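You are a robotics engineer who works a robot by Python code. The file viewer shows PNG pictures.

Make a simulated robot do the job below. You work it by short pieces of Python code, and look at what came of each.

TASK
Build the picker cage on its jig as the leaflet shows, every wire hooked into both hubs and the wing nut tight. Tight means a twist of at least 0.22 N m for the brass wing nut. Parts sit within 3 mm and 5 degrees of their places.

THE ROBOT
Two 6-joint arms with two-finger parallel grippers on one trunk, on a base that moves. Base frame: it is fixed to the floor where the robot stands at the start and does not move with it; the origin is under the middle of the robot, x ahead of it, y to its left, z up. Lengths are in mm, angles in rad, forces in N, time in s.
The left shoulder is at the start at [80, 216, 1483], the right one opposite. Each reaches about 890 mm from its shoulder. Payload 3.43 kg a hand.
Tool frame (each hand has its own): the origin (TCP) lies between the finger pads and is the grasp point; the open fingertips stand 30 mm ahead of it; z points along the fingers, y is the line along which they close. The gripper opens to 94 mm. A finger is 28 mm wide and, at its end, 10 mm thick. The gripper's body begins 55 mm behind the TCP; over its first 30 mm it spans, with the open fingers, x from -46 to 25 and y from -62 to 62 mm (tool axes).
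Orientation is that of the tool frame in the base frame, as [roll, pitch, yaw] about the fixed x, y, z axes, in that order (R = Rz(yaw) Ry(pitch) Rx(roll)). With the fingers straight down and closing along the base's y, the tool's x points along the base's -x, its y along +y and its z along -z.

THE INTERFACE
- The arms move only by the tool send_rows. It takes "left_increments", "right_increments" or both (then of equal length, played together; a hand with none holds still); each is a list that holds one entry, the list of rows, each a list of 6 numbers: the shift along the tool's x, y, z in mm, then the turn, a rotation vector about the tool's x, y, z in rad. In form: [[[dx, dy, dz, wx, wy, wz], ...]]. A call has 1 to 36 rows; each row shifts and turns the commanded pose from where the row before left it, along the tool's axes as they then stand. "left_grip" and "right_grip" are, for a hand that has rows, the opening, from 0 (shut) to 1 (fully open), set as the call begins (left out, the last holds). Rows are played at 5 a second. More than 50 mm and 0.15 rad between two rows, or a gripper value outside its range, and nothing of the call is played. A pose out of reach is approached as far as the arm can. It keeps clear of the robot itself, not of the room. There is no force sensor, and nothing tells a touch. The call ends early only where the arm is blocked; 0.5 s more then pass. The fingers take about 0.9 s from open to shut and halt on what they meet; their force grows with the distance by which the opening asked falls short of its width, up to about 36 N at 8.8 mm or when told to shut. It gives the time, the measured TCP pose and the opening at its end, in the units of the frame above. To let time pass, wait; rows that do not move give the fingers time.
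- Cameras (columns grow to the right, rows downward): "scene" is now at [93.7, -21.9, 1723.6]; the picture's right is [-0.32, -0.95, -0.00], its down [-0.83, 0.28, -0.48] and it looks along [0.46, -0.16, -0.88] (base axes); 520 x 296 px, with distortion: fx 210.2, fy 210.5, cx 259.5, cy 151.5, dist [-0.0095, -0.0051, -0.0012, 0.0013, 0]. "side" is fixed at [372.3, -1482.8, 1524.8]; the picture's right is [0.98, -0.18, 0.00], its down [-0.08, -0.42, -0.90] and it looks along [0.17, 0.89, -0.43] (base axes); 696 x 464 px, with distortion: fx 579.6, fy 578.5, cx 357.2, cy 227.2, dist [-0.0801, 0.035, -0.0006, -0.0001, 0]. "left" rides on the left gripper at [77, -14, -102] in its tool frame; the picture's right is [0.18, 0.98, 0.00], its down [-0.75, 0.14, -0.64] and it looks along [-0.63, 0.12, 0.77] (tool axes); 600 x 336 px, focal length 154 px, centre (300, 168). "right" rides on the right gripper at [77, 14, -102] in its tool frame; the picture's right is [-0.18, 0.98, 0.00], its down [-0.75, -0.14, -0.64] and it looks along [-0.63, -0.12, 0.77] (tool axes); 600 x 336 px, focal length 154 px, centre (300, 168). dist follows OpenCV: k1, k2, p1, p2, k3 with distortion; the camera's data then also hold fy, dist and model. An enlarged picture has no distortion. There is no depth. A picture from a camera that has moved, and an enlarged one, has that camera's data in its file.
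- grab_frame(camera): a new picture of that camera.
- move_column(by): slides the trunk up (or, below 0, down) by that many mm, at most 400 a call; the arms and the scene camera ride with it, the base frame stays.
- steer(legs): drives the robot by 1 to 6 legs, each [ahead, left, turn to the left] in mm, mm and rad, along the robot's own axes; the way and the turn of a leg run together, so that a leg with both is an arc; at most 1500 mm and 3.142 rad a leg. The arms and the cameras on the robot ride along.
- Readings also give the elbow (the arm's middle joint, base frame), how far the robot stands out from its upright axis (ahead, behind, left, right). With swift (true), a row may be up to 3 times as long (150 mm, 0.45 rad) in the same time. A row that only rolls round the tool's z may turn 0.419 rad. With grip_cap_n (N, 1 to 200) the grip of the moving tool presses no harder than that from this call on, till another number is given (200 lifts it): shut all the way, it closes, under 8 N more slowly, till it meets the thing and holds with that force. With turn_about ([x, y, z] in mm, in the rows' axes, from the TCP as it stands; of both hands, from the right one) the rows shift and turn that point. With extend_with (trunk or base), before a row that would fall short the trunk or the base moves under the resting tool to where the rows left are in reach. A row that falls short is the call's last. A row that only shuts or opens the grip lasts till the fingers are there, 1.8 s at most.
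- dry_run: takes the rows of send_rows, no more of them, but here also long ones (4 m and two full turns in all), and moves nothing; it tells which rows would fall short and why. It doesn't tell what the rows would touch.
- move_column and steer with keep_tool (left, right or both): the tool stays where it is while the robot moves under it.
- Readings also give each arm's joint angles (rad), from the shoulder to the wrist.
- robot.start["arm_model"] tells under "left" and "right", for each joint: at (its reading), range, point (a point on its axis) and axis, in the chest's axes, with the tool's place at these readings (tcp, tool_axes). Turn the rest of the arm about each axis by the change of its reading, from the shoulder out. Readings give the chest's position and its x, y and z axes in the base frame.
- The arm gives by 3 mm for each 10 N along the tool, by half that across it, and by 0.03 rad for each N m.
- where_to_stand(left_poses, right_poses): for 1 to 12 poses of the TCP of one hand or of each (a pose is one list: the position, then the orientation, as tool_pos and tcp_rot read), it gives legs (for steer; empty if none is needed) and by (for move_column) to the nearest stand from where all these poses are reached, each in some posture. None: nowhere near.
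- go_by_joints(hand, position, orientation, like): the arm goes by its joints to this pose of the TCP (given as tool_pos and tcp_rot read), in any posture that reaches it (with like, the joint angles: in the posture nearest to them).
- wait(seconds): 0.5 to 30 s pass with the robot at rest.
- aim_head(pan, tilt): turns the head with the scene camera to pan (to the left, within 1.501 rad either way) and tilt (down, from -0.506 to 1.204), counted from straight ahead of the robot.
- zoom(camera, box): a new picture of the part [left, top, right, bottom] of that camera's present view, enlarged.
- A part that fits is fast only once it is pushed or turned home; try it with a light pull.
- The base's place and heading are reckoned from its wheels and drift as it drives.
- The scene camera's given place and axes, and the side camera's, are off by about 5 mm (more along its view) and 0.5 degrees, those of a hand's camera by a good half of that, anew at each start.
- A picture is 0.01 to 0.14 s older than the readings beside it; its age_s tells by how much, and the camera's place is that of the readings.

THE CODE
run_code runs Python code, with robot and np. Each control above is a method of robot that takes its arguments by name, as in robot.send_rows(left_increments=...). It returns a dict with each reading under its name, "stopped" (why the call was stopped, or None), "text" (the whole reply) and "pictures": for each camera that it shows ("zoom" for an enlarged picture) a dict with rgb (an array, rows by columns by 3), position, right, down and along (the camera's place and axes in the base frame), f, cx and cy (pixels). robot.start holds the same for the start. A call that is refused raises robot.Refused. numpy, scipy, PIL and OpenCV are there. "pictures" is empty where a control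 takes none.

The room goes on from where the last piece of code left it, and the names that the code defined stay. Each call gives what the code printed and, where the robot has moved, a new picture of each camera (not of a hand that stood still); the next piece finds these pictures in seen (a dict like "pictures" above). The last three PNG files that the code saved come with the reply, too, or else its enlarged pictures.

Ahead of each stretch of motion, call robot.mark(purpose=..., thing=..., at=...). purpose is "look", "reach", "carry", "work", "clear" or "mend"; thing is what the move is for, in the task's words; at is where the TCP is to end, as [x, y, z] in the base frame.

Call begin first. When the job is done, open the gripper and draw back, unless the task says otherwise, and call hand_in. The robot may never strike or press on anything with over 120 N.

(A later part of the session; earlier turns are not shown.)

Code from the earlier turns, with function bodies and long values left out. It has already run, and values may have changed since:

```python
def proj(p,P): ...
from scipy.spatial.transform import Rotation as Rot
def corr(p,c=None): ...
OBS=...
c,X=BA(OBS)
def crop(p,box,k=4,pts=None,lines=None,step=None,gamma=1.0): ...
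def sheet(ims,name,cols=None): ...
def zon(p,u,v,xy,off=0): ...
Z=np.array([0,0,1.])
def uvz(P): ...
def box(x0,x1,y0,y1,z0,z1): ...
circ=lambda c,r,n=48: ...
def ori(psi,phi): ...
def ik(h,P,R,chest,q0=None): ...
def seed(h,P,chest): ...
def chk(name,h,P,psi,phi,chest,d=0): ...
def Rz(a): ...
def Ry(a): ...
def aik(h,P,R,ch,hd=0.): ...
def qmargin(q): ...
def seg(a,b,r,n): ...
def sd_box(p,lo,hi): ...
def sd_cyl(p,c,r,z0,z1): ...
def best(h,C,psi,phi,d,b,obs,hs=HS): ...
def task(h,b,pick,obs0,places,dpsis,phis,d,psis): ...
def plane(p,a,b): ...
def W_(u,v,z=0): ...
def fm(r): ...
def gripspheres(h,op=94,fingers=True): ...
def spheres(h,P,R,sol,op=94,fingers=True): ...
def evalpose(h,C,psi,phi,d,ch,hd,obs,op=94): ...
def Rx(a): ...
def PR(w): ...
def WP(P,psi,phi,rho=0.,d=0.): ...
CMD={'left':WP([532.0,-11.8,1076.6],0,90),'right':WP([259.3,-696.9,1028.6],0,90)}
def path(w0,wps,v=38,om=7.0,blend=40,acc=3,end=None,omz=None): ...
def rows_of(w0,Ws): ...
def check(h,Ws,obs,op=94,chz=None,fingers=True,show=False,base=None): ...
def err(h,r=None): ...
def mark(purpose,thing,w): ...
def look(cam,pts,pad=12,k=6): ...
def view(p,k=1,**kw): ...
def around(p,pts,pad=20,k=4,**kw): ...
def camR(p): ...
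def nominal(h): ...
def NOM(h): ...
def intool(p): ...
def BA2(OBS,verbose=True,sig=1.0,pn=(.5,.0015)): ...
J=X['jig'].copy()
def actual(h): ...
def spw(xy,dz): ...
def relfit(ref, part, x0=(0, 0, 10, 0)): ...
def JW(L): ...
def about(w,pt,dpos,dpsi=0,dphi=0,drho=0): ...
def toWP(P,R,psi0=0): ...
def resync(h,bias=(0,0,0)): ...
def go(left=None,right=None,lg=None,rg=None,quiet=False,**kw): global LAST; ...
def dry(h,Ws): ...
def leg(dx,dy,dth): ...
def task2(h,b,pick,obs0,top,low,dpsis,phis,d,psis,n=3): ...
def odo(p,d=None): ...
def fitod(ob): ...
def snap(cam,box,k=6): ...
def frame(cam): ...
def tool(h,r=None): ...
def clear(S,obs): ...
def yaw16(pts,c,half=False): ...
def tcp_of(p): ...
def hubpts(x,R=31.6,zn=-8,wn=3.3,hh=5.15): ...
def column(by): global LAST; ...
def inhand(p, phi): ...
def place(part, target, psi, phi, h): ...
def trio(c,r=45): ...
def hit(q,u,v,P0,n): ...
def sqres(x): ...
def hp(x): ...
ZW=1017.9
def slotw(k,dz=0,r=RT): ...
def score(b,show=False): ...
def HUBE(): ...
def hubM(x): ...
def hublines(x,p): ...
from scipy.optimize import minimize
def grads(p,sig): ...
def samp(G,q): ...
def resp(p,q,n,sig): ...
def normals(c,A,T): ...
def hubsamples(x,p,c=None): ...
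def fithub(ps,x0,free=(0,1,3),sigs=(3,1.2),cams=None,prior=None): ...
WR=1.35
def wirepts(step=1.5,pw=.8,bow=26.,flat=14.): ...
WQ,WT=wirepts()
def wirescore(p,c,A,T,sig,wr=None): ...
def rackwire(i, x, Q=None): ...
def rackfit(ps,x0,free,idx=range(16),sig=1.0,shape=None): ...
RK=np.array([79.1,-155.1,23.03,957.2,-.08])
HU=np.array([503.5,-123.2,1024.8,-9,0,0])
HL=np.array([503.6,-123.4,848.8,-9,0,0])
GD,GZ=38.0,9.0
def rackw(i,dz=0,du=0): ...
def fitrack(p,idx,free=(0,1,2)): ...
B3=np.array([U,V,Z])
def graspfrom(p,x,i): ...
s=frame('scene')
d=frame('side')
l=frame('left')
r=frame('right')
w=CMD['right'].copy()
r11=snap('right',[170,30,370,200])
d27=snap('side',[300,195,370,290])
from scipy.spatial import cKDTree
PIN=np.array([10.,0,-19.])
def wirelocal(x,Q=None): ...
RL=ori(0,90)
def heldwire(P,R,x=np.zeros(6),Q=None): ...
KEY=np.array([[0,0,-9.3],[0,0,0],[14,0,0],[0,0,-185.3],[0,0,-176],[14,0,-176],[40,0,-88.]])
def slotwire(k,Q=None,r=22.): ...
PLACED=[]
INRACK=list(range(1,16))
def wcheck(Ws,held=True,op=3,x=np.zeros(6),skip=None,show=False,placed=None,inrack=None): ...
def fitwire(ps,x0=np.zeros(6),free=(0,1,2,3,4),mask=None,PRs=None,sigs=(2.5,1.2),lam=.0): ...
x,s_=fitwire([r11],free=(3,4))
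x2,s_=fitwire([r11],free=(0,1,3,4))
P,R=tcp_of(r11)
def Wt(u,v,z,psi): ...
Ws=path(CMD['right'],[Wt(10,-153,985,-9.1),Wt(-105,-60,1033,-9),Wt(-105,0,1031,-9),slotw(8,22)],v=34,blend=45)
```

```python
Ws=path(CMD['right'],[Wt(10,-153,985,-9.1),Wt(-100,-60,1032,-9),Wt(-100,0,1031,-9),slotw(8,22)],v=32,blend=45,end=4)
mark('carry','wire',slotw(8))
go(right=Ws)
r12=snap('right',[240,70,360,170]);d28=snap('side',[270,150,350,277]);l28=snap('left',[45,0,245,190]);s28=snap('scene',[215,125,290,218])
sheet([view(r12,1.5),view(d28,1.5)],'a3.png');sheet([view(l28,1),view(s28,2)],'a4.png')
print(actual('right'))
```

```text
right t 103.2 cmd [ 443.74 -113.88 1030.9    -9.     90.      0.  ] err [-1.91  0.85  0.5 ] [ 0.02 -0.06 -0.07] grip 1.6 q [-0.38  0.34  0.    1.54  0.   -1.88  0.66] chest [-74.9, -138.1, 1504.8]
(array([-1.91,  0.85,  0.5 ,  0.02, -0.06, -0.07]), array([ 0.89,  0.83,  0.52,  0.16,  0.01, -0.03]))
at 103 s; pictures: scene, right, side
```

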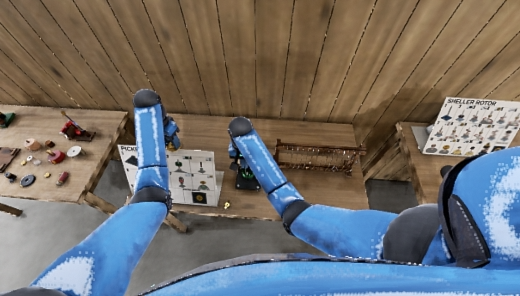

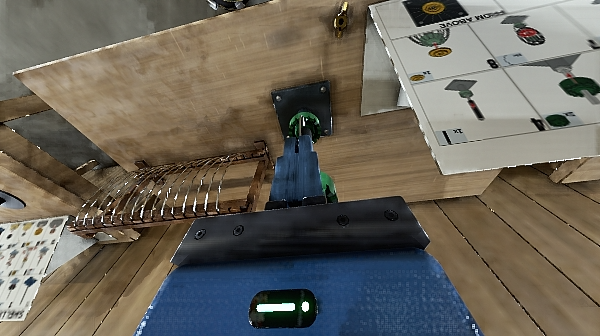

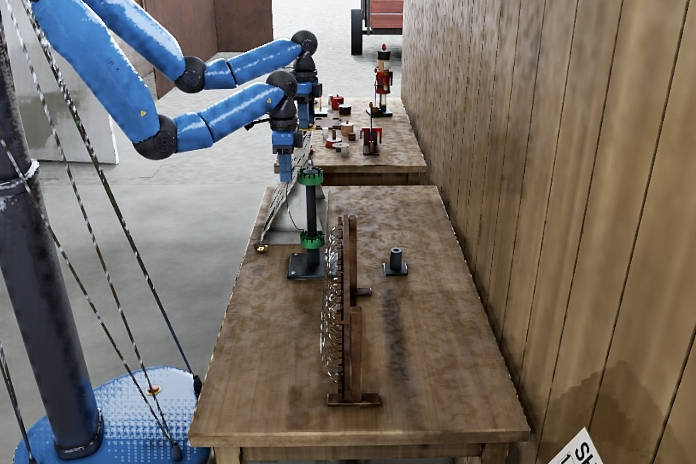

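View /workdir/runs/start0/a3.png

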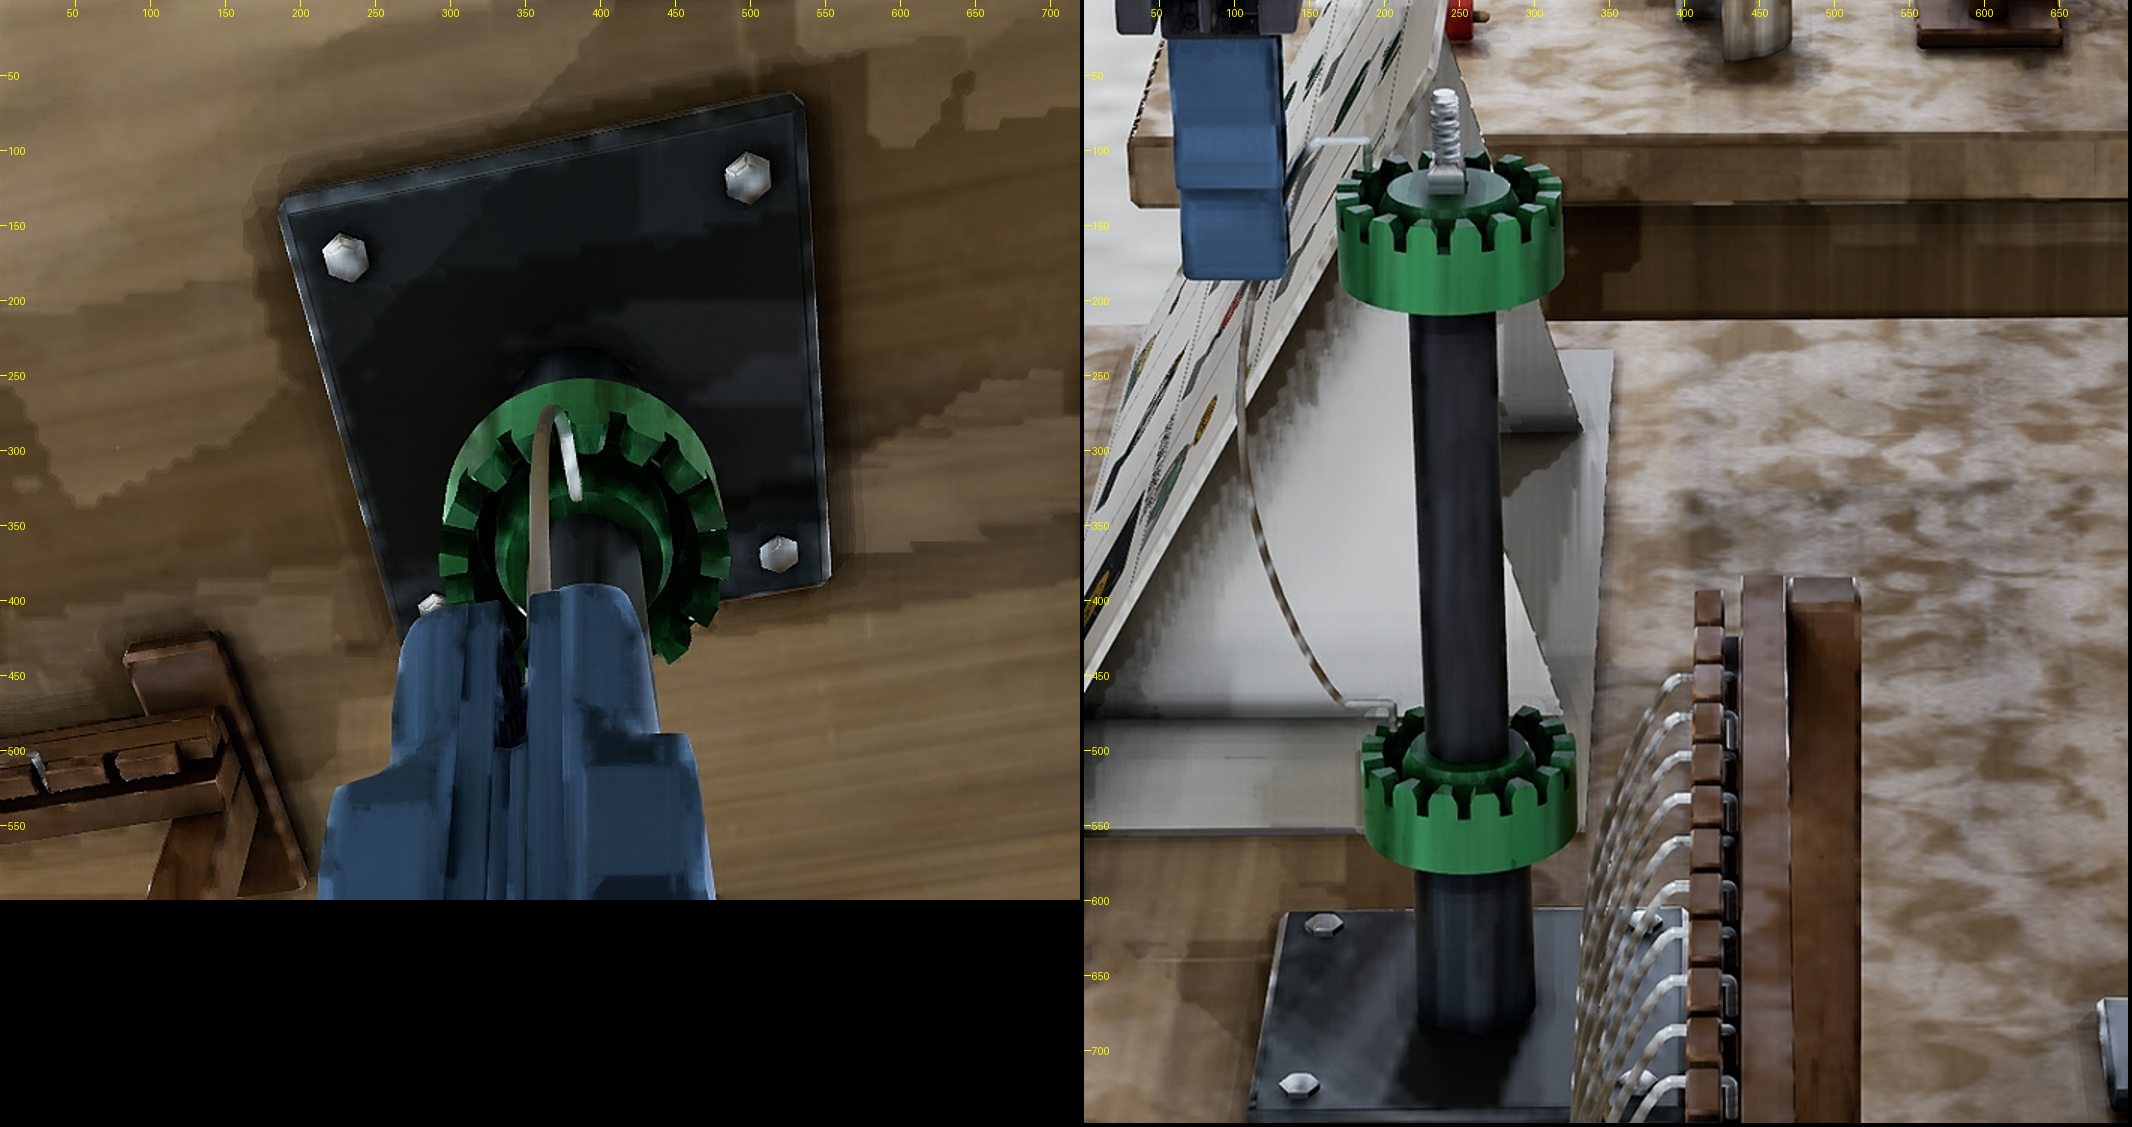

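View /workdir/runs/start0/a4.png

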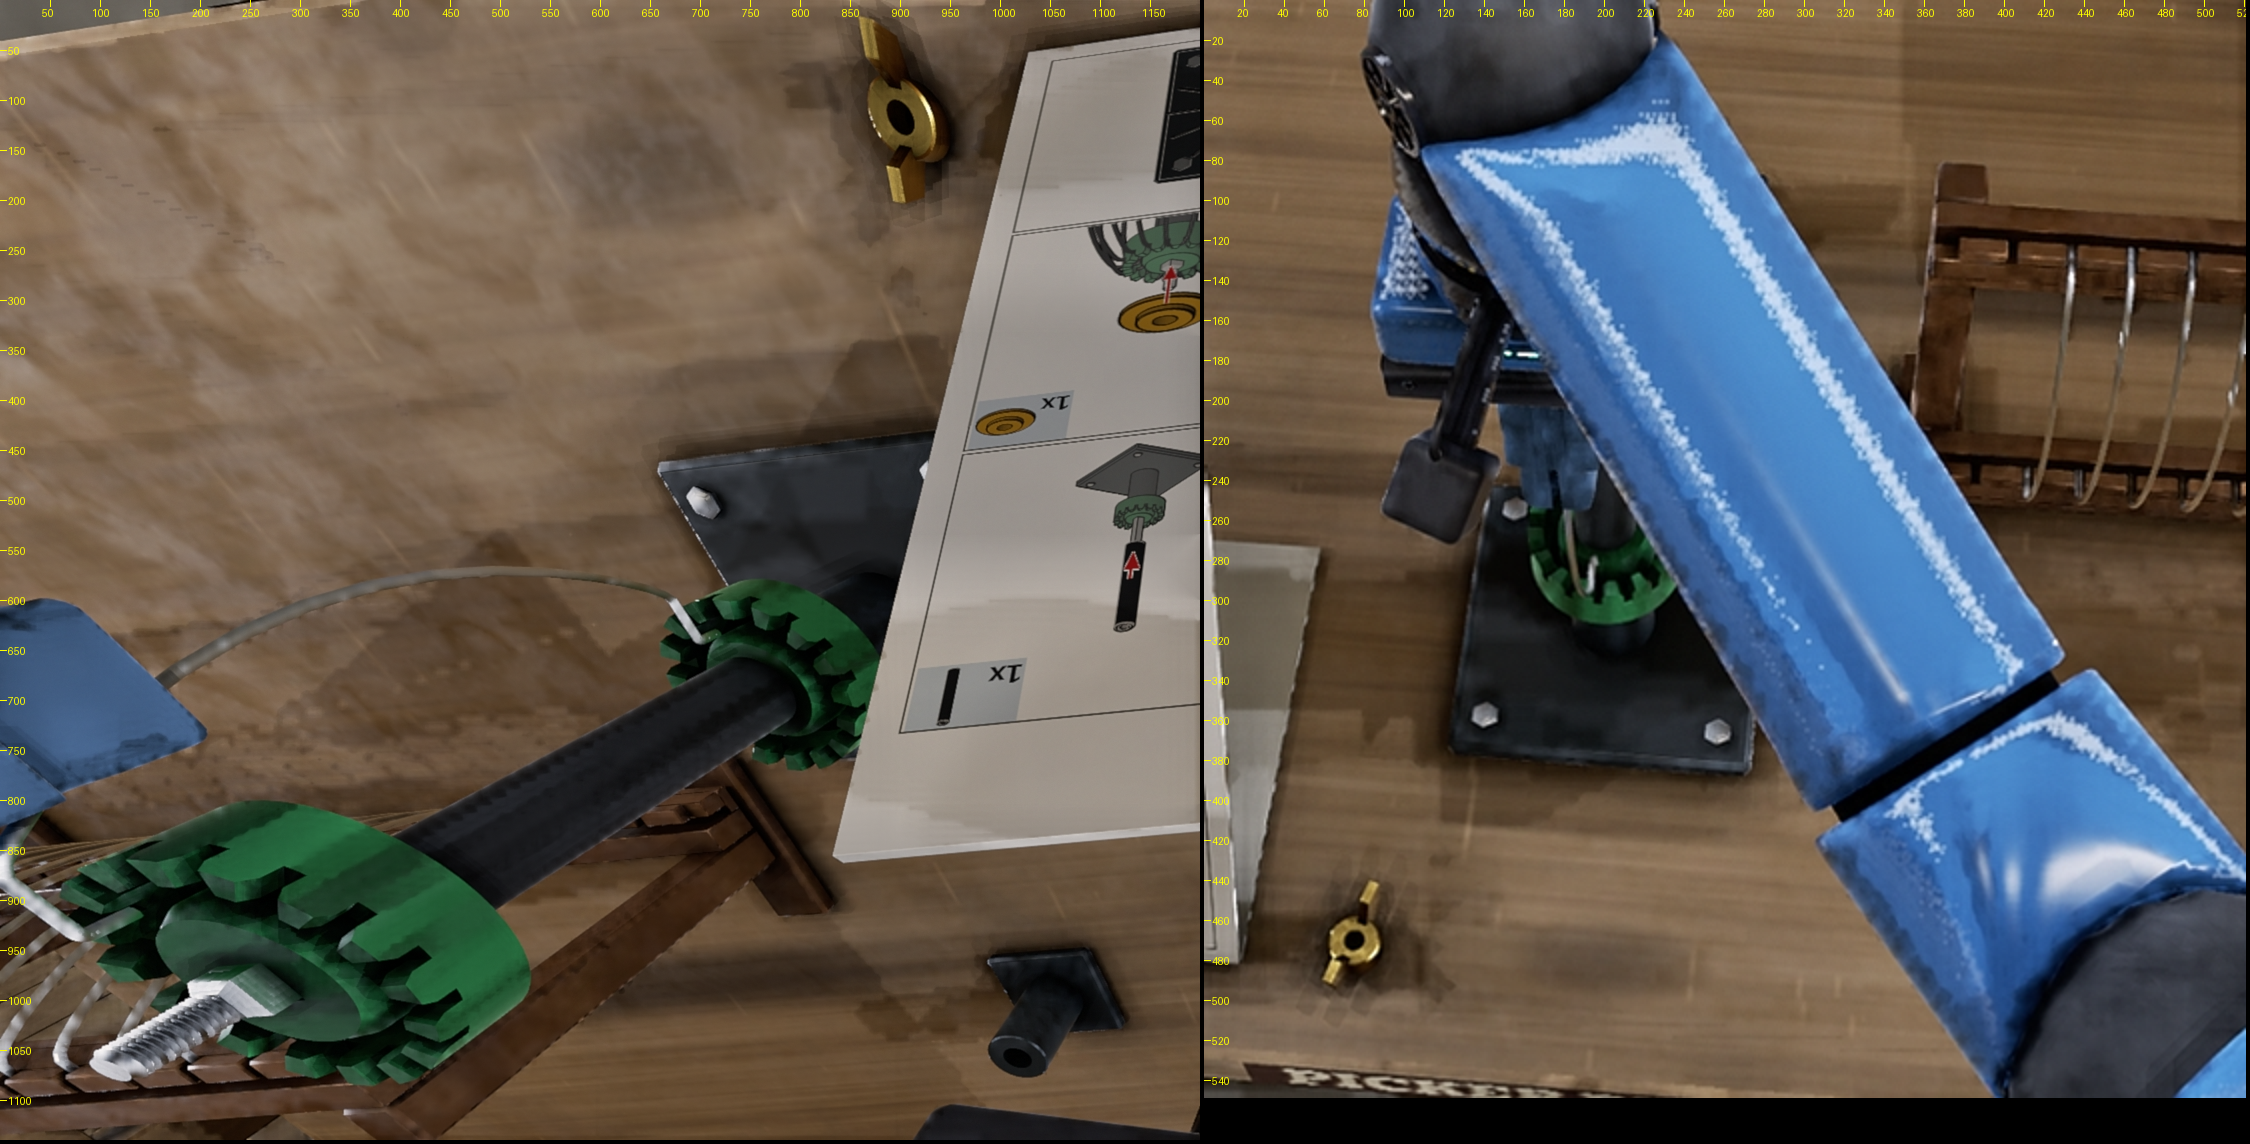

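```python
def visible(o,A,P=None,R=None,op=3.):
    # mask of points A not hidden by hubs, sleeve, fingers or gripper body
    t=np.linspace(0,1,140)[1:]**2;d=o-A;n=np.linalg.norm(d,axis=1)[:,None];S=A[:,None]+(d/n)[:,None]*(np.minimum(n,300)*t+1.5)[:,:,None];S2=S.reshape(-1,3)
    h=(sd_cyl(S2,J,32,HU[2]-26,HU[2]-1)<.5)|(sd_cyl(S2,J,32,HL[2]-26,HL[2]-1)<.5)|(sd_cyl(S2,J,13,820,1000)<.5)|(sd_cyl(S2,J,5,820,1053)<.5)
    if P is not None:
        L=(S2-P)@R
        h|=(sd_box(L,[-14,-op/2-10,4],[14,op/2+10,30])<.7)|(sd_box(L,[-14,-op/2-16.5,-60],[14,op/2+16.5,5])<.7)|(sd_box(L,[-46,-62,-95],[25,62,-55])<.5)
    return ~h.reshape(len(A),-1).any(1)
def erk(k):
    a=np.radians(-9+22.5*k);return np.array([[np.cos(a),np.sin(a),0],[-np.sin(a),np.cos(a),0],[0,0,1.]])
def wpose(k,y,dz,Q=None):
    # y: top r, top t, bottom r, bottom t, z
    Q=WQ if Q is None else Q;B=erk(k);pit=(y[2]-y[0])/176.;rol=(y[3]-y[1])/176.
    L=Q+np.c_[y[0]-Q[:,2]*pit,y[1]-Q[:,2]*rol,y[4]+dz+Q[:,0]*pit]
    return np.array([J[0],J[1],ZW])+B[0]*22+L@B,WT@B
def hubfits(p,which,yaw=True):
    o={}
    for n in which:
        H=np.array(HU if n=='U' else HL,float);x,s_=fithub([p],H,free=(0,1,3) if yaw else (0,1));o[n]=(x,x[:3]-np.array([J[0],J[1],H[2]]),s_)
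    return o
def shiftof(hf,A):
    if len(hf)==1: return list(hf.values())[0][1][None]*np.ones((len(A),1))
    t=np.clip((A[:,2]-HL[2])/176,0,1)[:,None];return hf['L'][1]*(1-t)+hf['U'][1]*t
def relfit(k,dz,views,y0=None,lam=(.0015,.0015,.0005,.0005,.0015),show=True,hfs=None):
    P,R=PR(CMD['right']);y=np.zeros(5) if y0 is None else np.array(y0,float);yp=y.copy();V_=[]
    for j,(p,which) in enumerate(views):
        hf=hfs[j] if hfs else hubfits(p,which);c=corr(p);A,T=wpose(k,y,dz);m=visible(c['position'],A,P,R)
        q=proj(c,A);m&=(q[:,0]>4)&(q[:,1]>4)&(q[:,0]<p['rgb'].shape[1]-5)&(q[:,1]<p['rgb'].shape[0]-5)
        zz=WQ[:,2];m&=((zz>-30)&('U' in which))|((zz<-135)&('L' in which));V_.append((p,c,hf,m))
        if show: print(p['cam'],{n:(v[1][:2].round(1),round(v[0][3],1),round(v[2],2)) for n,v in hf.items()},m.sum())
    def sc(y,sig):
        A,T=wpose(k,y,dz);return [wirescore(p,c,(A+shiftof(hf,A))[m],T[m],sig).sum()/40 if m.any() else 0 for p,c,hf,m in V_]
    for sig in (3,1.8,1.2):
        so=minimize(lambda d:-sum(sc(y+d,sig))+(np.array(lam)*(y+d-yp)**2).sum(),np.zeros(5),method='Nelder-Mead',options=dict(initial_simplex=np.vstack([np.zeros(5),np.eye(5)*sig*.35]),xatol=.01,fatol=1e-5));y=y+so.x
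    A,T=wpose(k,y,dz);ims=[]
    for p,c,hf,m in V_:
        for n,v in hf.items():
            e=(WQ[:,2]>-12) if n=='U' else (WQ[:,2]<-165);Aw=A+shiftof(hf,A);G=slotwire(k)+v[1]
            q=proj(c,np.vstack([Aw[e],G[e]]));ce=(q.min(0)+q.max(0))/2;hw=max(np.ptp(q,axis=0).max()/2+22,45)
            ims.append(crop(p,[ce[0]-hw,ce[1]-hw,ce[0]+hw,ce[1]+hw],300/hw,lines=[Aw,G[e]]+hublines(v[0],p),gamma=.75,step=50))
    if show: print('top r,t',y[:2].round(2),'bottom r,t',y[2:4].round(2),'z',y[4].round(2),np.round(sc(y,1.2),2))
    return y,ims,V_
y,ims,V_=relfit(8,22,[(r12,'L'),(d28,'UL'),(l28,'UL'),(s28,'L')],y0=[.5,0,.5,0,0])
sheet(ims,'a5.png',3)
```

```text
right {'L': (array([ 2.4, -1. ]), np.float64(-9.2), np.float64(0.3))} 46
side {'U': (array([-0.4,  1. ]), np.float64(-9.0), np.float64(0.4)), 'L': (array([-0.1,  0.1]), np.float64(-8.9), np.float64(0.37))} 74
left {'U': (array([ 0.2, -1.5]), np.float64(-9.0), np.float64(0.31)), 'L': (array([ 0.2, -1.4]), np.float64(-8.9), np.float64(0.29))} 62
scene {'L': (array([0.4, 0. ]), np.float64(-8.8), np.float64(0.28))} 46
top r,t [ 0.86 -1.84] bottom r,t [0.29 0.55] z -0.53 [0.23 0.59 0.31 0.37]
at 103 s; pictures: a5.png
```

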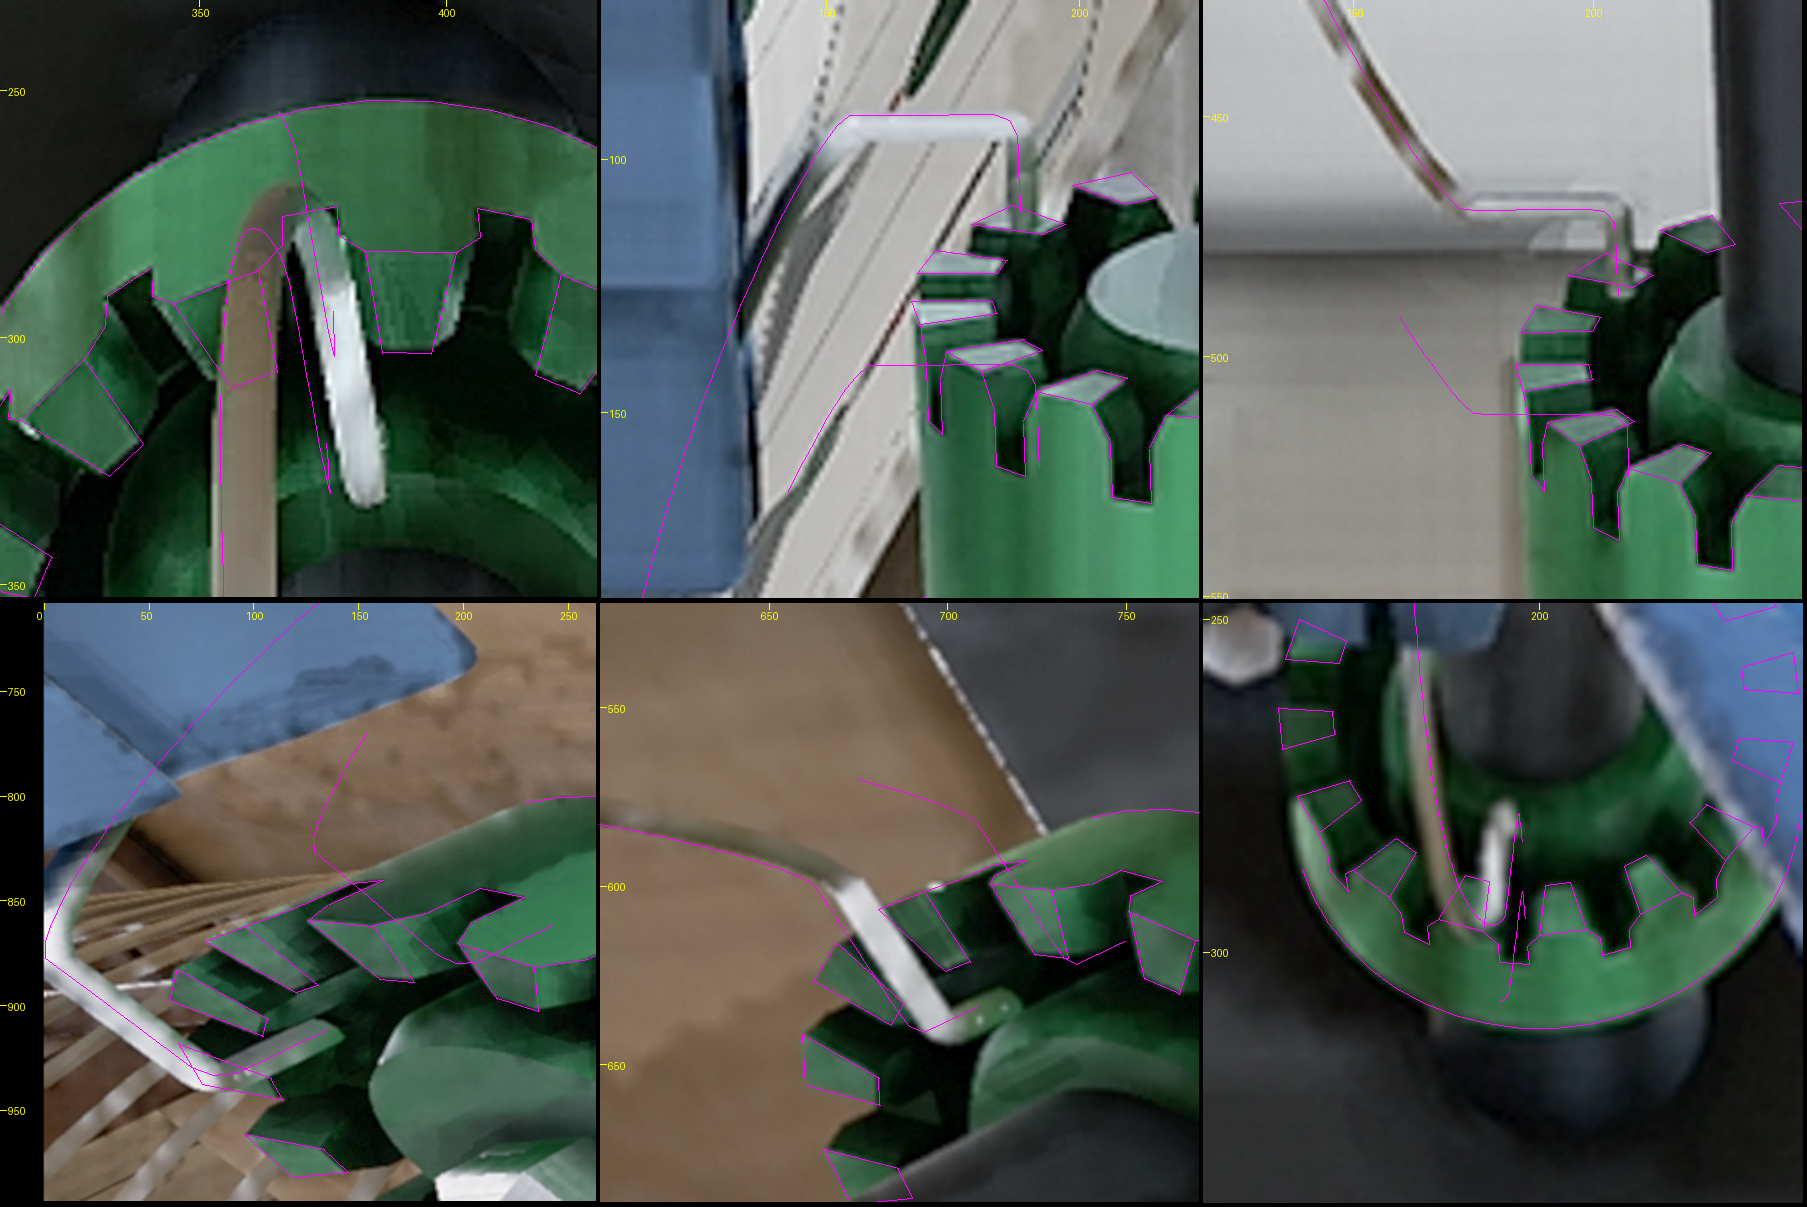

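```python
def seed(k,dz,p,xh=None,top0=(-.8,0,0)):
    x0=np.array([top0[0],top0[1],top0[2],0,0,0.]) if xh is None else xh
    best=max(((fitwire([p],x0+[0,0,0,a,0,0],free=(3,4))) for a in (-1.2,-.4,.4)),key=lambda r:r[1]);x=best[0]
    P,R=tcp_of(p);hf=hubfits(p,'L');K=heldwire(P,R,x,KEY)[0];G=wpose(k,np.zeros(5),dz,KEY)[0];B=erk(k)
    bot=B@(K[4]-hf['L'][1]-G[4]);top=B@(K[1]-G[1]);topc=B@(heldwire(*PR(CMD['right']),x,KEY)[0][1]-G[1])
    print('in hand',x.round(2),round(best[1],2),'bottom',bot.round(2),'top by cam pose',top.round(2),'top by cmd',topc.round(2),'hub',hf['L'][1].round(1),hf['L'][0][3].round(1))
    return np.array([topc[0],(topc[1]+top[1])/2,bot[0],bot[1],0]),x
y0,xh=seed(8,22,r12)
hfs=[v[2] for v in V_]
y,ims,V_=relfit(8,22,[(r12,'L'),(d28,'UL'),(l28,'UL'),(s28,'L')],y0=y0,hfs=hfs)
sheet(ims,'a6.png',3)
```

```text
in hand [-0.8   0.    0.   -1.09  0.02  0.  ] 0.38 bottom [ 0.35 -2.03  1.05] top by cam pose [ 1.08 -0.9   1.02] top by cmd [1.84 0.01 0.53] hub [ 2.4 -1.   0. ] -9.2
right {'L': (array([ 2.4, -1. ]), np.float64(-9.2), np.float64(0.3))} 46
side {'U': (array([-0.4,  1. ]), np.float64(-9.0), np.float64(0.4)), 'L': (array([-0.1,  0.1]), np.float64(-8.9), np.float64(0.37))} 72
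left {'U': (array([ 0.2, -1.5]), np.float64(-9.0), np.float64(0.31)), 'L': (array([ 0.2, -1.4]), np.float64(-8.9), np.float64(0.29))} 60
scene {'L': (array([0.4, 0. ]), np.float64(-8.8), np.float64(0.28))} 46
top r,t [ 2.92 -0.63] bottom r,t [ 0.2  -1.82] z -1.09 [0.43 0.56 0.41 0.42]
at 103 s; pictures: a6.png
```

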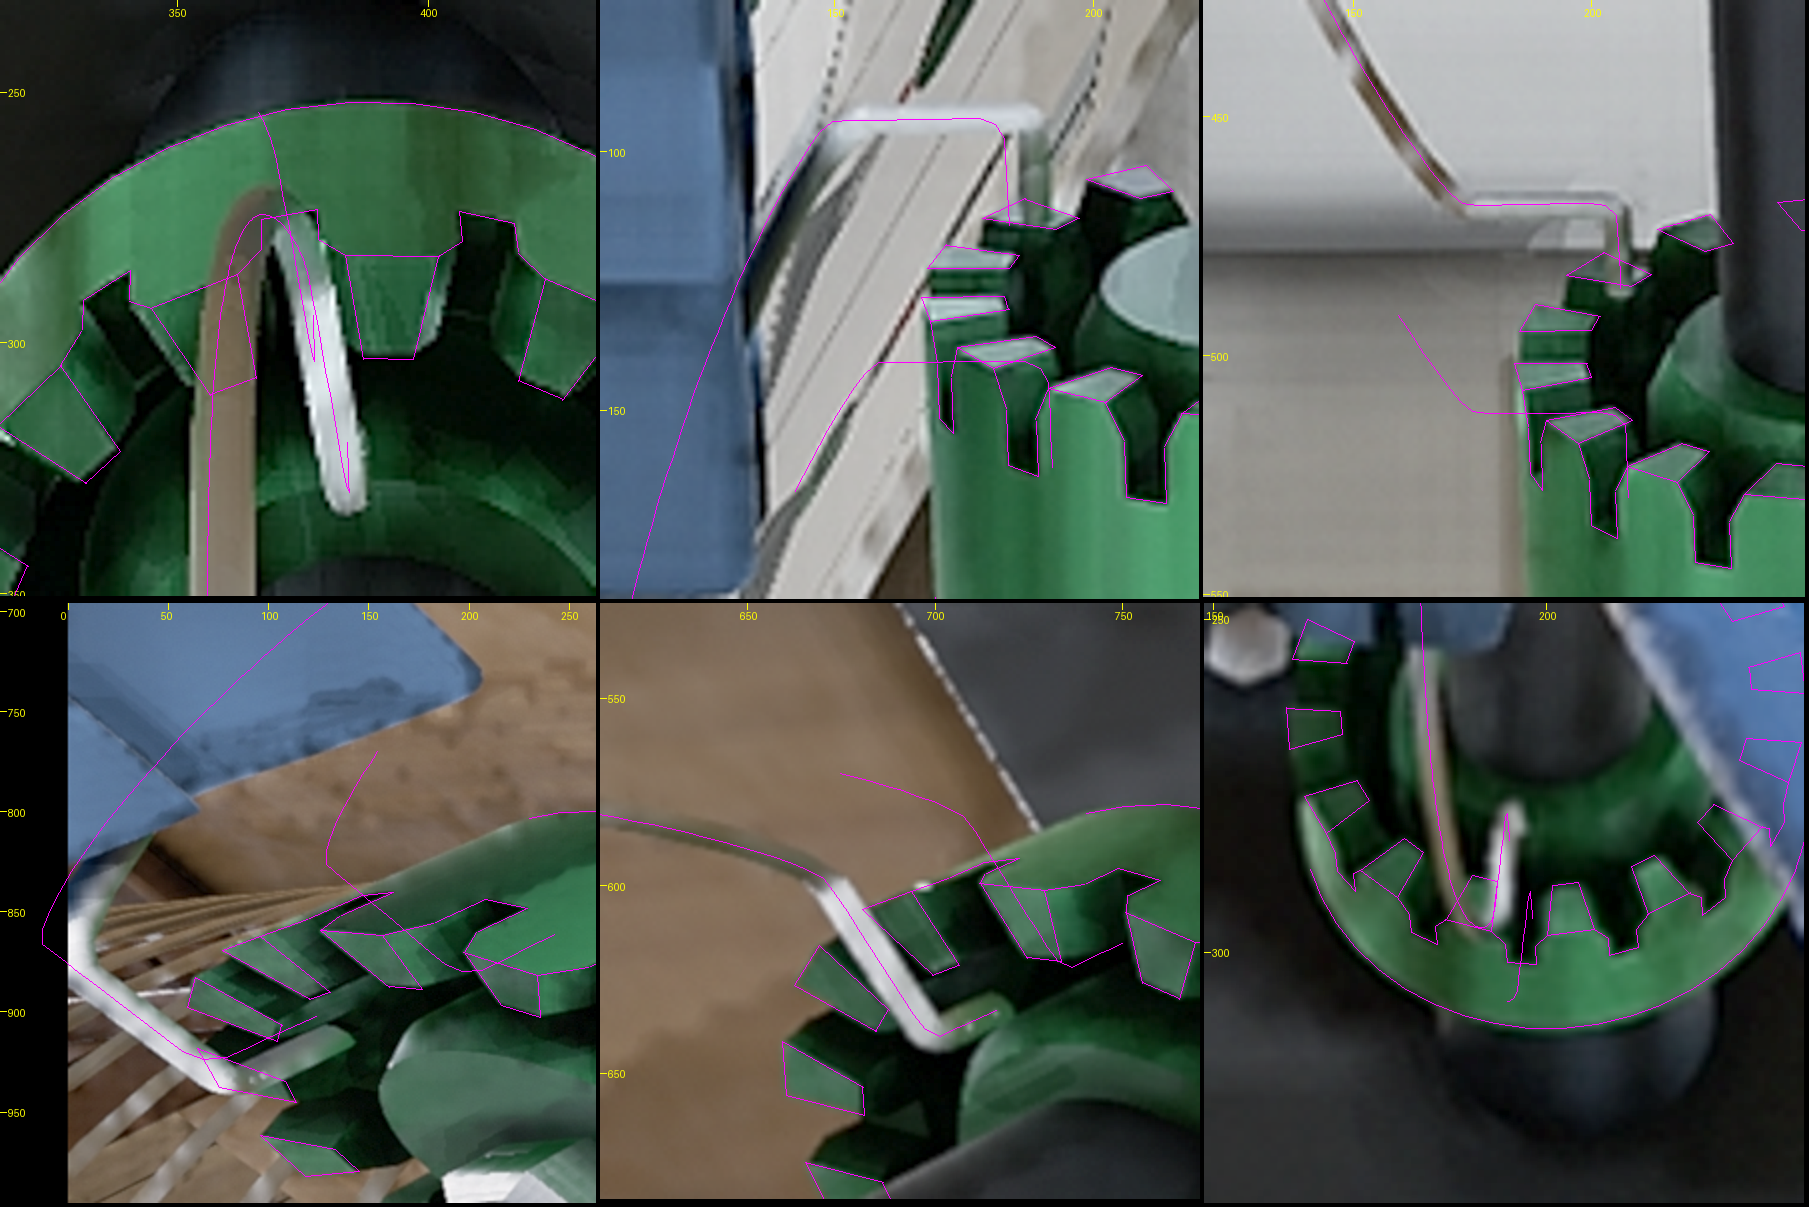

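```python
def wscore2(p,c,A,T,sig):
    q,n=normals(c,A,T);v=A-c['position'];side=np.cross(T,v);side/=np.linalg.norm(side,axis=1)[:,None]
    a=resp(p,proj(c,A+side*WR),n,sig);b=resp(p,proj(c,A-side*WR),n,sig);o1=resp(p,proj(c,A+side*WR*2.3),n,sig);o2=resp(p,proj(c,A-side*WR*2.3),n,sig)
    f=lambda x:np.sqrt(x+1e-4)
    return .5*np.sqrt(f(a)*f(b))+.25*(f(a)+f(b))-.25*(f(o1)+f(o2))
def relfit(k,dz,views,y0=None,lam=(.002,.002,.002,.002,.004),show=True,hfs=None,size=300):
    P,R=PR(CMD['right']);y=np.zeros(5) if y0 is None else np.array(y0,float);yp=y.copy();V_=[]
    for j,(p,which) in enumerate(views):
        hf=hfs[j] if hfs else hubfits(p,which);c=corr(p);A,T=wpose(k,y,dz);m=visible(c['position'],A,P,R)
        q=proj(c,A);m&=(q[:,0]>4)&(q[:,1]>4)&(q[:,0]<p['rgb'].shape[1]-5)&(q[:,1]<p['rgb'].shape[0]-5)
        zz=WQ[:,2];m&=((zz>-20)&('U' in which))|((zz<-150)&('L' in which))
        vv=A-c['position'];m&=np.linalg.norm(np.cross(T,vv/np.linalg.norm(vv,axis=1)[:,None]),axis=1)>.3
        V_.append((p,c,hf,m))
        if show: print(p['cam'],{n:(v[1][:2].round(1).tolist(),float(round(v[0][3],1)),float(round(v[2],2))) for n,v in hf.items()},m.sum())
    def sc(y,sig):
        A,T=wpose(k,y,dz);return [wscore2(p,c,(A+shiftof(hf,A))[m],T[m],sig).sum()/25 if m.any() else 0 for p,c,hf,m in V_]
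    cost=lambda y,sig:-sum(sc(y,sig))+(np.array(lam)*(y-yp)**2).sum()
    for idx in ([2,3],[0,1]):
        g=np.arange(-3,3.1,.6);best=None
        for a in g:
            for b in g:
                for zz in (-1,0,1):
                    y2=y.copy();y2[idx]=yp[idx]+[a,b];y2[4]=y[4]+zz*.8;c_=cost(y2,1.3)
                    if best is None or c_<best[0]: best=(c_,y2)
        y=best[1]
    so=minimize(lambda d:cost(y+d,1.1),np.zeros(5),method='Nelder-Mead',options=dict(initial_simplex=np.vstack([np.zeros(5),np.eye(5)*.4]),xatol=.01,fatol=1e-5));y=y+so.x
    A,T=wpose(k,y,dz);ims=[]
    for p,c,hf,m in V_:
        for n,v in hf.items():
            e=(WQ[:,2]>-12) if n=='U' else (WQ[:,2]<-165);Aw=A+shiftof(hf,A);G=slotwire(k)+v[1]
            q=proj(c,np.vstack([Aw[e],G[e]]));ce=(q.min(0)+q.max(0))/2;hw=max(np.ptp(q,axis=0).max()/2+22,45)
            ims.append(crop(p,[ce[0]-hw,ce[1]-hw,ce[0]+hw,ce[1]+hw],size/hw,lines=[Aw,G[e]]+hublines(v[0],p),gamma=.75,step=50))
    if show: print('top r,t',y[:2].round(2),'bottom r,t',y[2:4].round(2),'z',y[4].round(2),np.round(sc(y,1.2),2))
    return y,ims,V_
import time;t0=time.time()
l28=snap('left',[25,60,205,190]);hfs[2]=hubfits(l28,'UL')
y,ims,V_=relfit(8,22,[(r12,'L'),(d28,'UL'),(l28,'UL'),(s28,'L')],y0=y0,hfs=hfs)
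sheet(ims,'a7.png',3);print(time.time()-t0)
```

```text
right {'L': ([2.4, -1.0], -9.2, 0.3)} 16
side {'U': ([-0.4, 1.0], -9.0, 0.4), 'L': ([-0.1, 0.1], -8.9, 0.37)} 61
left {'U': ([0.2, -1.5], -9.0, 0.31), 'L': ([0.2, -1.4], -9.0, 0.29)} 56
scene {'L': ([0.4, 0.0], -8.8, 0.28)} 15
top r,t [ 0.76 -1.08] bottom r,t [ 0.62 -1.79] z -0.99 [0.32 0.58 0.59 0.19]
11.168354749679565
at 103 s; pictures: a7.png
```

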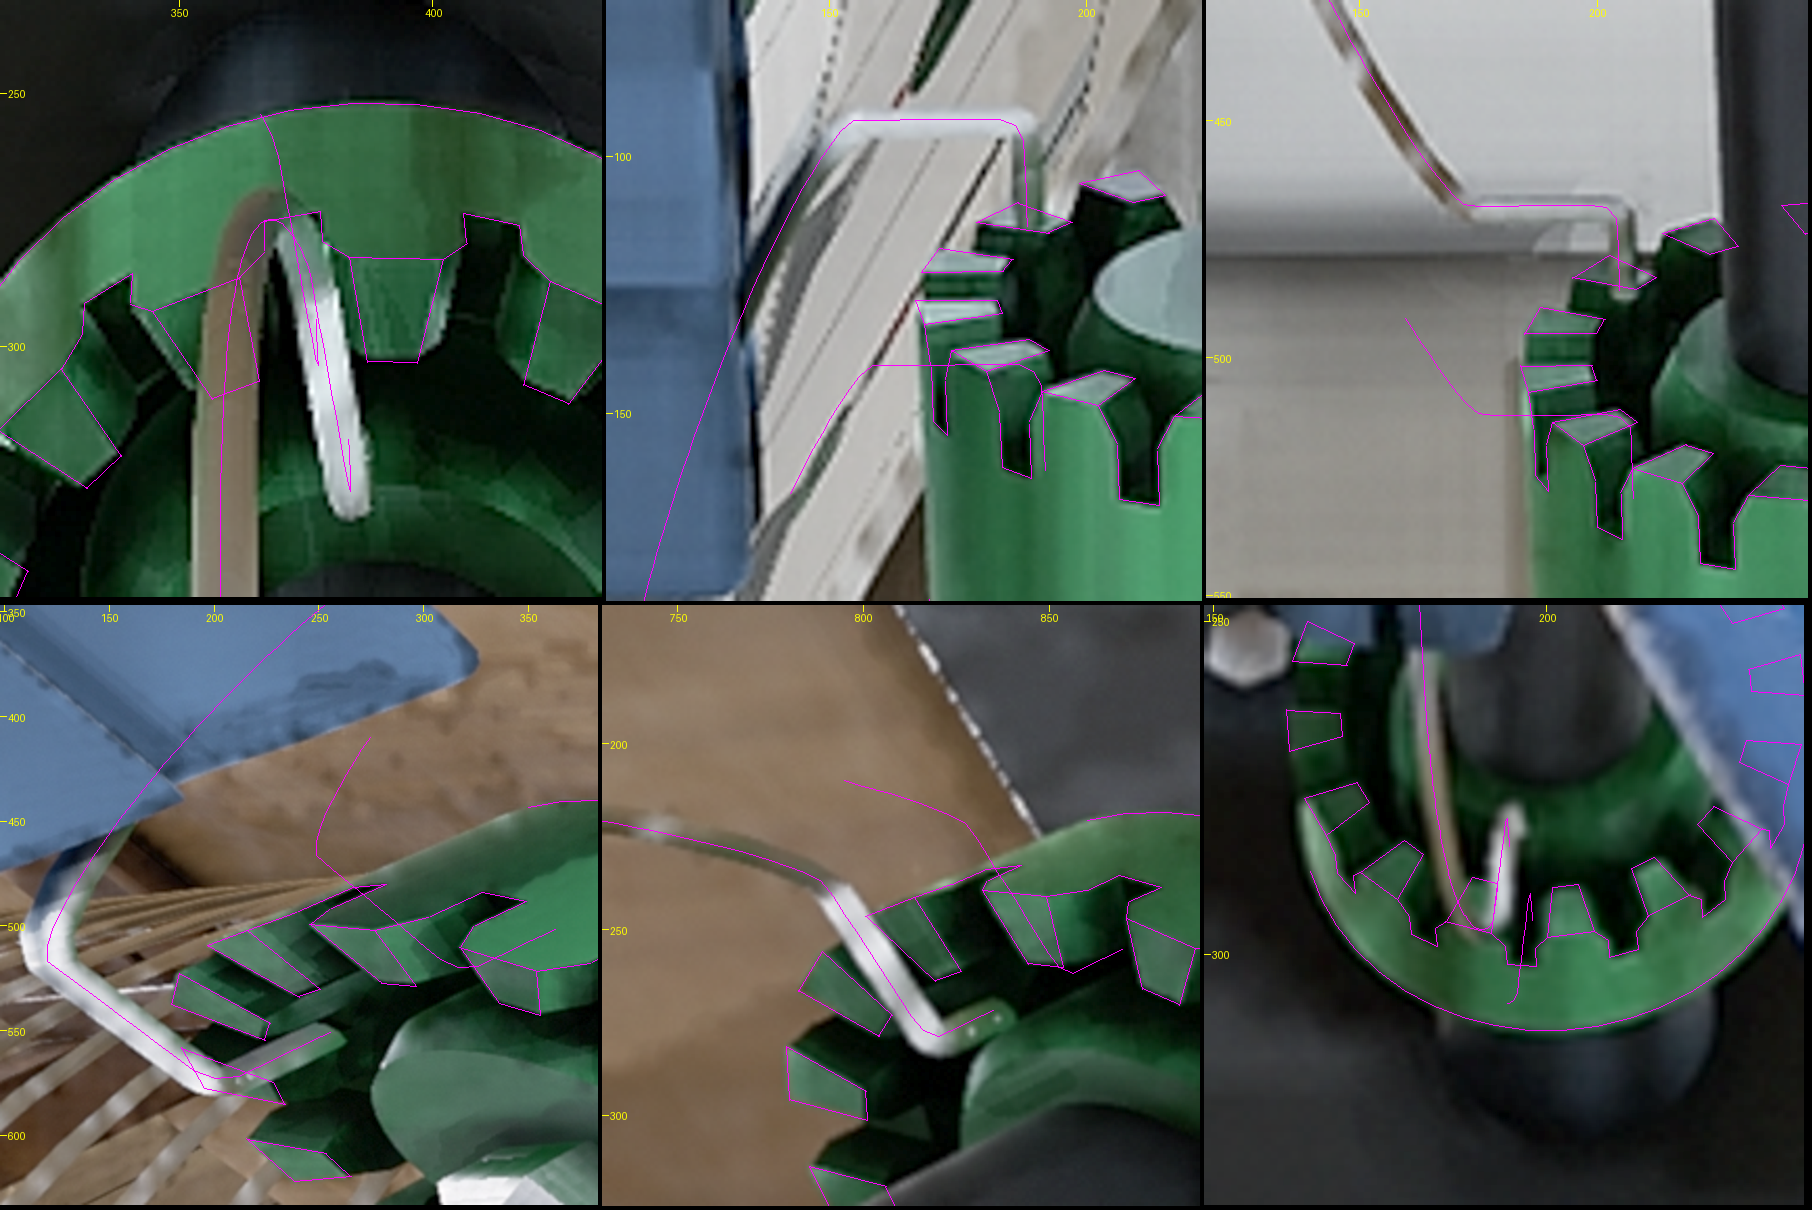

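```python
def corrected(k,y,rot=True,dead=.9):
    w=CMD['right'].copy();B=erk(k);top=wpose(k,y,22,KEY)[0][1]
    dr,dt=y[2]-y[0],y[3]-y[1]
    if abs(dr)<dead or not rot: dr=0
    if abs(dt)<dead or not rot: dt=0
    mid=np.array([(y[0]+y[2]-dr)/2,(y[1]+y[3]-dt)/2,0])
    # bottom moves by -dr (radial), -dt (tangential) through a turn about the top bend
    rv=np.cross([0,0,-176.],-(dr*B[0]+dt*B[1]))/176**2;Rm=Rot.from_rotvec(rv).as_matrix();P,R=PR(w)
    return toWP(top+Rm@(P-top)-mid@B,Rm@R,w[3])
def lower(k,y,press=.6,dz=22,**kw):
    w1=corrected(k,y,**kw);D=dz+y[4]+press;Ws=[]
    for f_,d in ((.6,1.5),(1,4),(1,8),(1,12),(1,15.5),(1,18.5),(1,D-1),(1,D)):
        w=CMD['right']+(w1-CMD['right'])*f_;w[2]-=d+(dz-22)*min(1,d/8) if d<D-1.01 else d;Ws.append(w)
    return np.array(Ws)
Ws=lower(8,y);print(Ws)
mark('carry','wire',Ws[-1]);go(right=Ws)
def cagepics():
    return snap('right',[265,90,345,160]),snap('side',[270,150,350,277]),snap('left',[25,60,205,190]),snap('scene',[222,130,275,200])
r13,d29,l29,s29=cagepics()
sheet([view(r13,2,gamma=.75),crop(d29,[60,40,400,600],2,gamma=.8),view(l29,1,gamma=.75)],'a8.png')
```

```text
[[ 444.01 -114.79 1029.4    -9.     90.      0.  ]
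 [ 444.2  -115.41 1026.9    -9.     90.      0.  ]
 [ 444.2  -115.41 1022.9    -9.     90.      0.  ]
 [ 444.2  -115.41 1018.9    -9.     90.      0.  ]
 [ 444.2  -115.41 1015.4    -9.     90.      0.  ]
 [ 444.2  -115.41 1012.4    -9.     90.      0.  ]
 [ 444.2  -115.41 1010.29   -9.     90.      0.  ]
 [ 444.2  -115.41 1009.29   -9.     90.      0.  ]]
right t 105.3 cmd [ 444.2  -115.41 1009.29   -9.     90.      0.  ] err [-0.68  0.57  1.61] [ 0.07 -0.13  0.11] grip 1.6 q [-0.38  0.33  0.    1.49  0.   -1.82  0.65] chest [-73.6, -138.4, 1504.9]
at 105 s; pictures: scene, right, side
```

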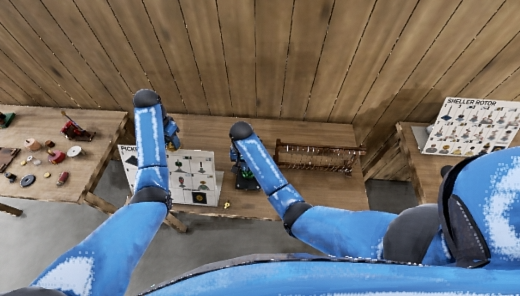

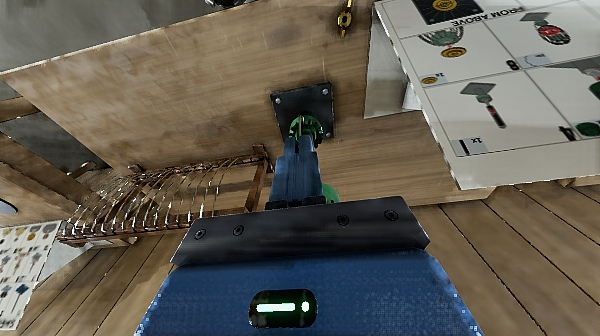

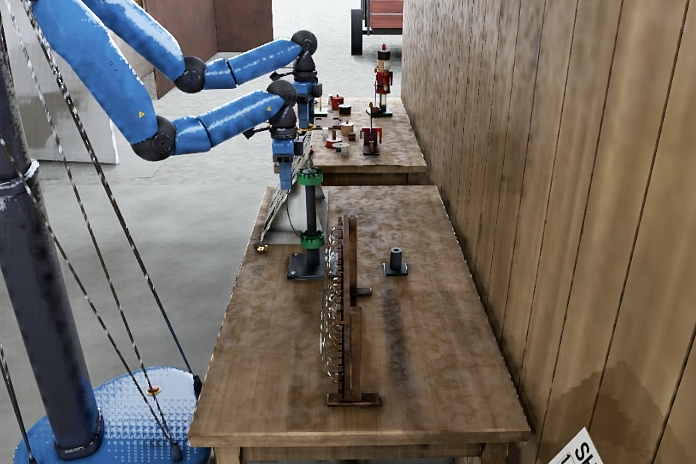

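```python
y2,ims,V_=relfit(8,0,[(r13,'L'),(d29,'UL'),(l29,'UL'),(s29,'L')],y0=[0,0,0,0,0])
sheet(ims,'a9.png',3)
sheet([view(r13,2,gamma=.75),crop(d29,[60,40,400,600],2,gamma=.8),view(l29,1,gamma=.75)],'a8.png')
```

```text
right {'L': ([1.3, -1.9], -9.1, 0.3)} 4
side {'U': ([-1.7, 1.5], -8.3, 0.39), 'L': ([-0.6, 0.4], -8.6, 0.37)} 37
left {'U': ([-1.1, -1.4], -8.9, 0.31), 'L': ([-0.2, -1.3], -9.2, 0.28)} 32
scene {'L': ([0.2, -0.4], -9.3, 0.24)} 3
top r,t [-0.66  0.94] bottom r,t [-0.3  -0.16] z 0.01 [0.04 0.35 0.27 0.02]
at 105 s; pictures: a9.png
```

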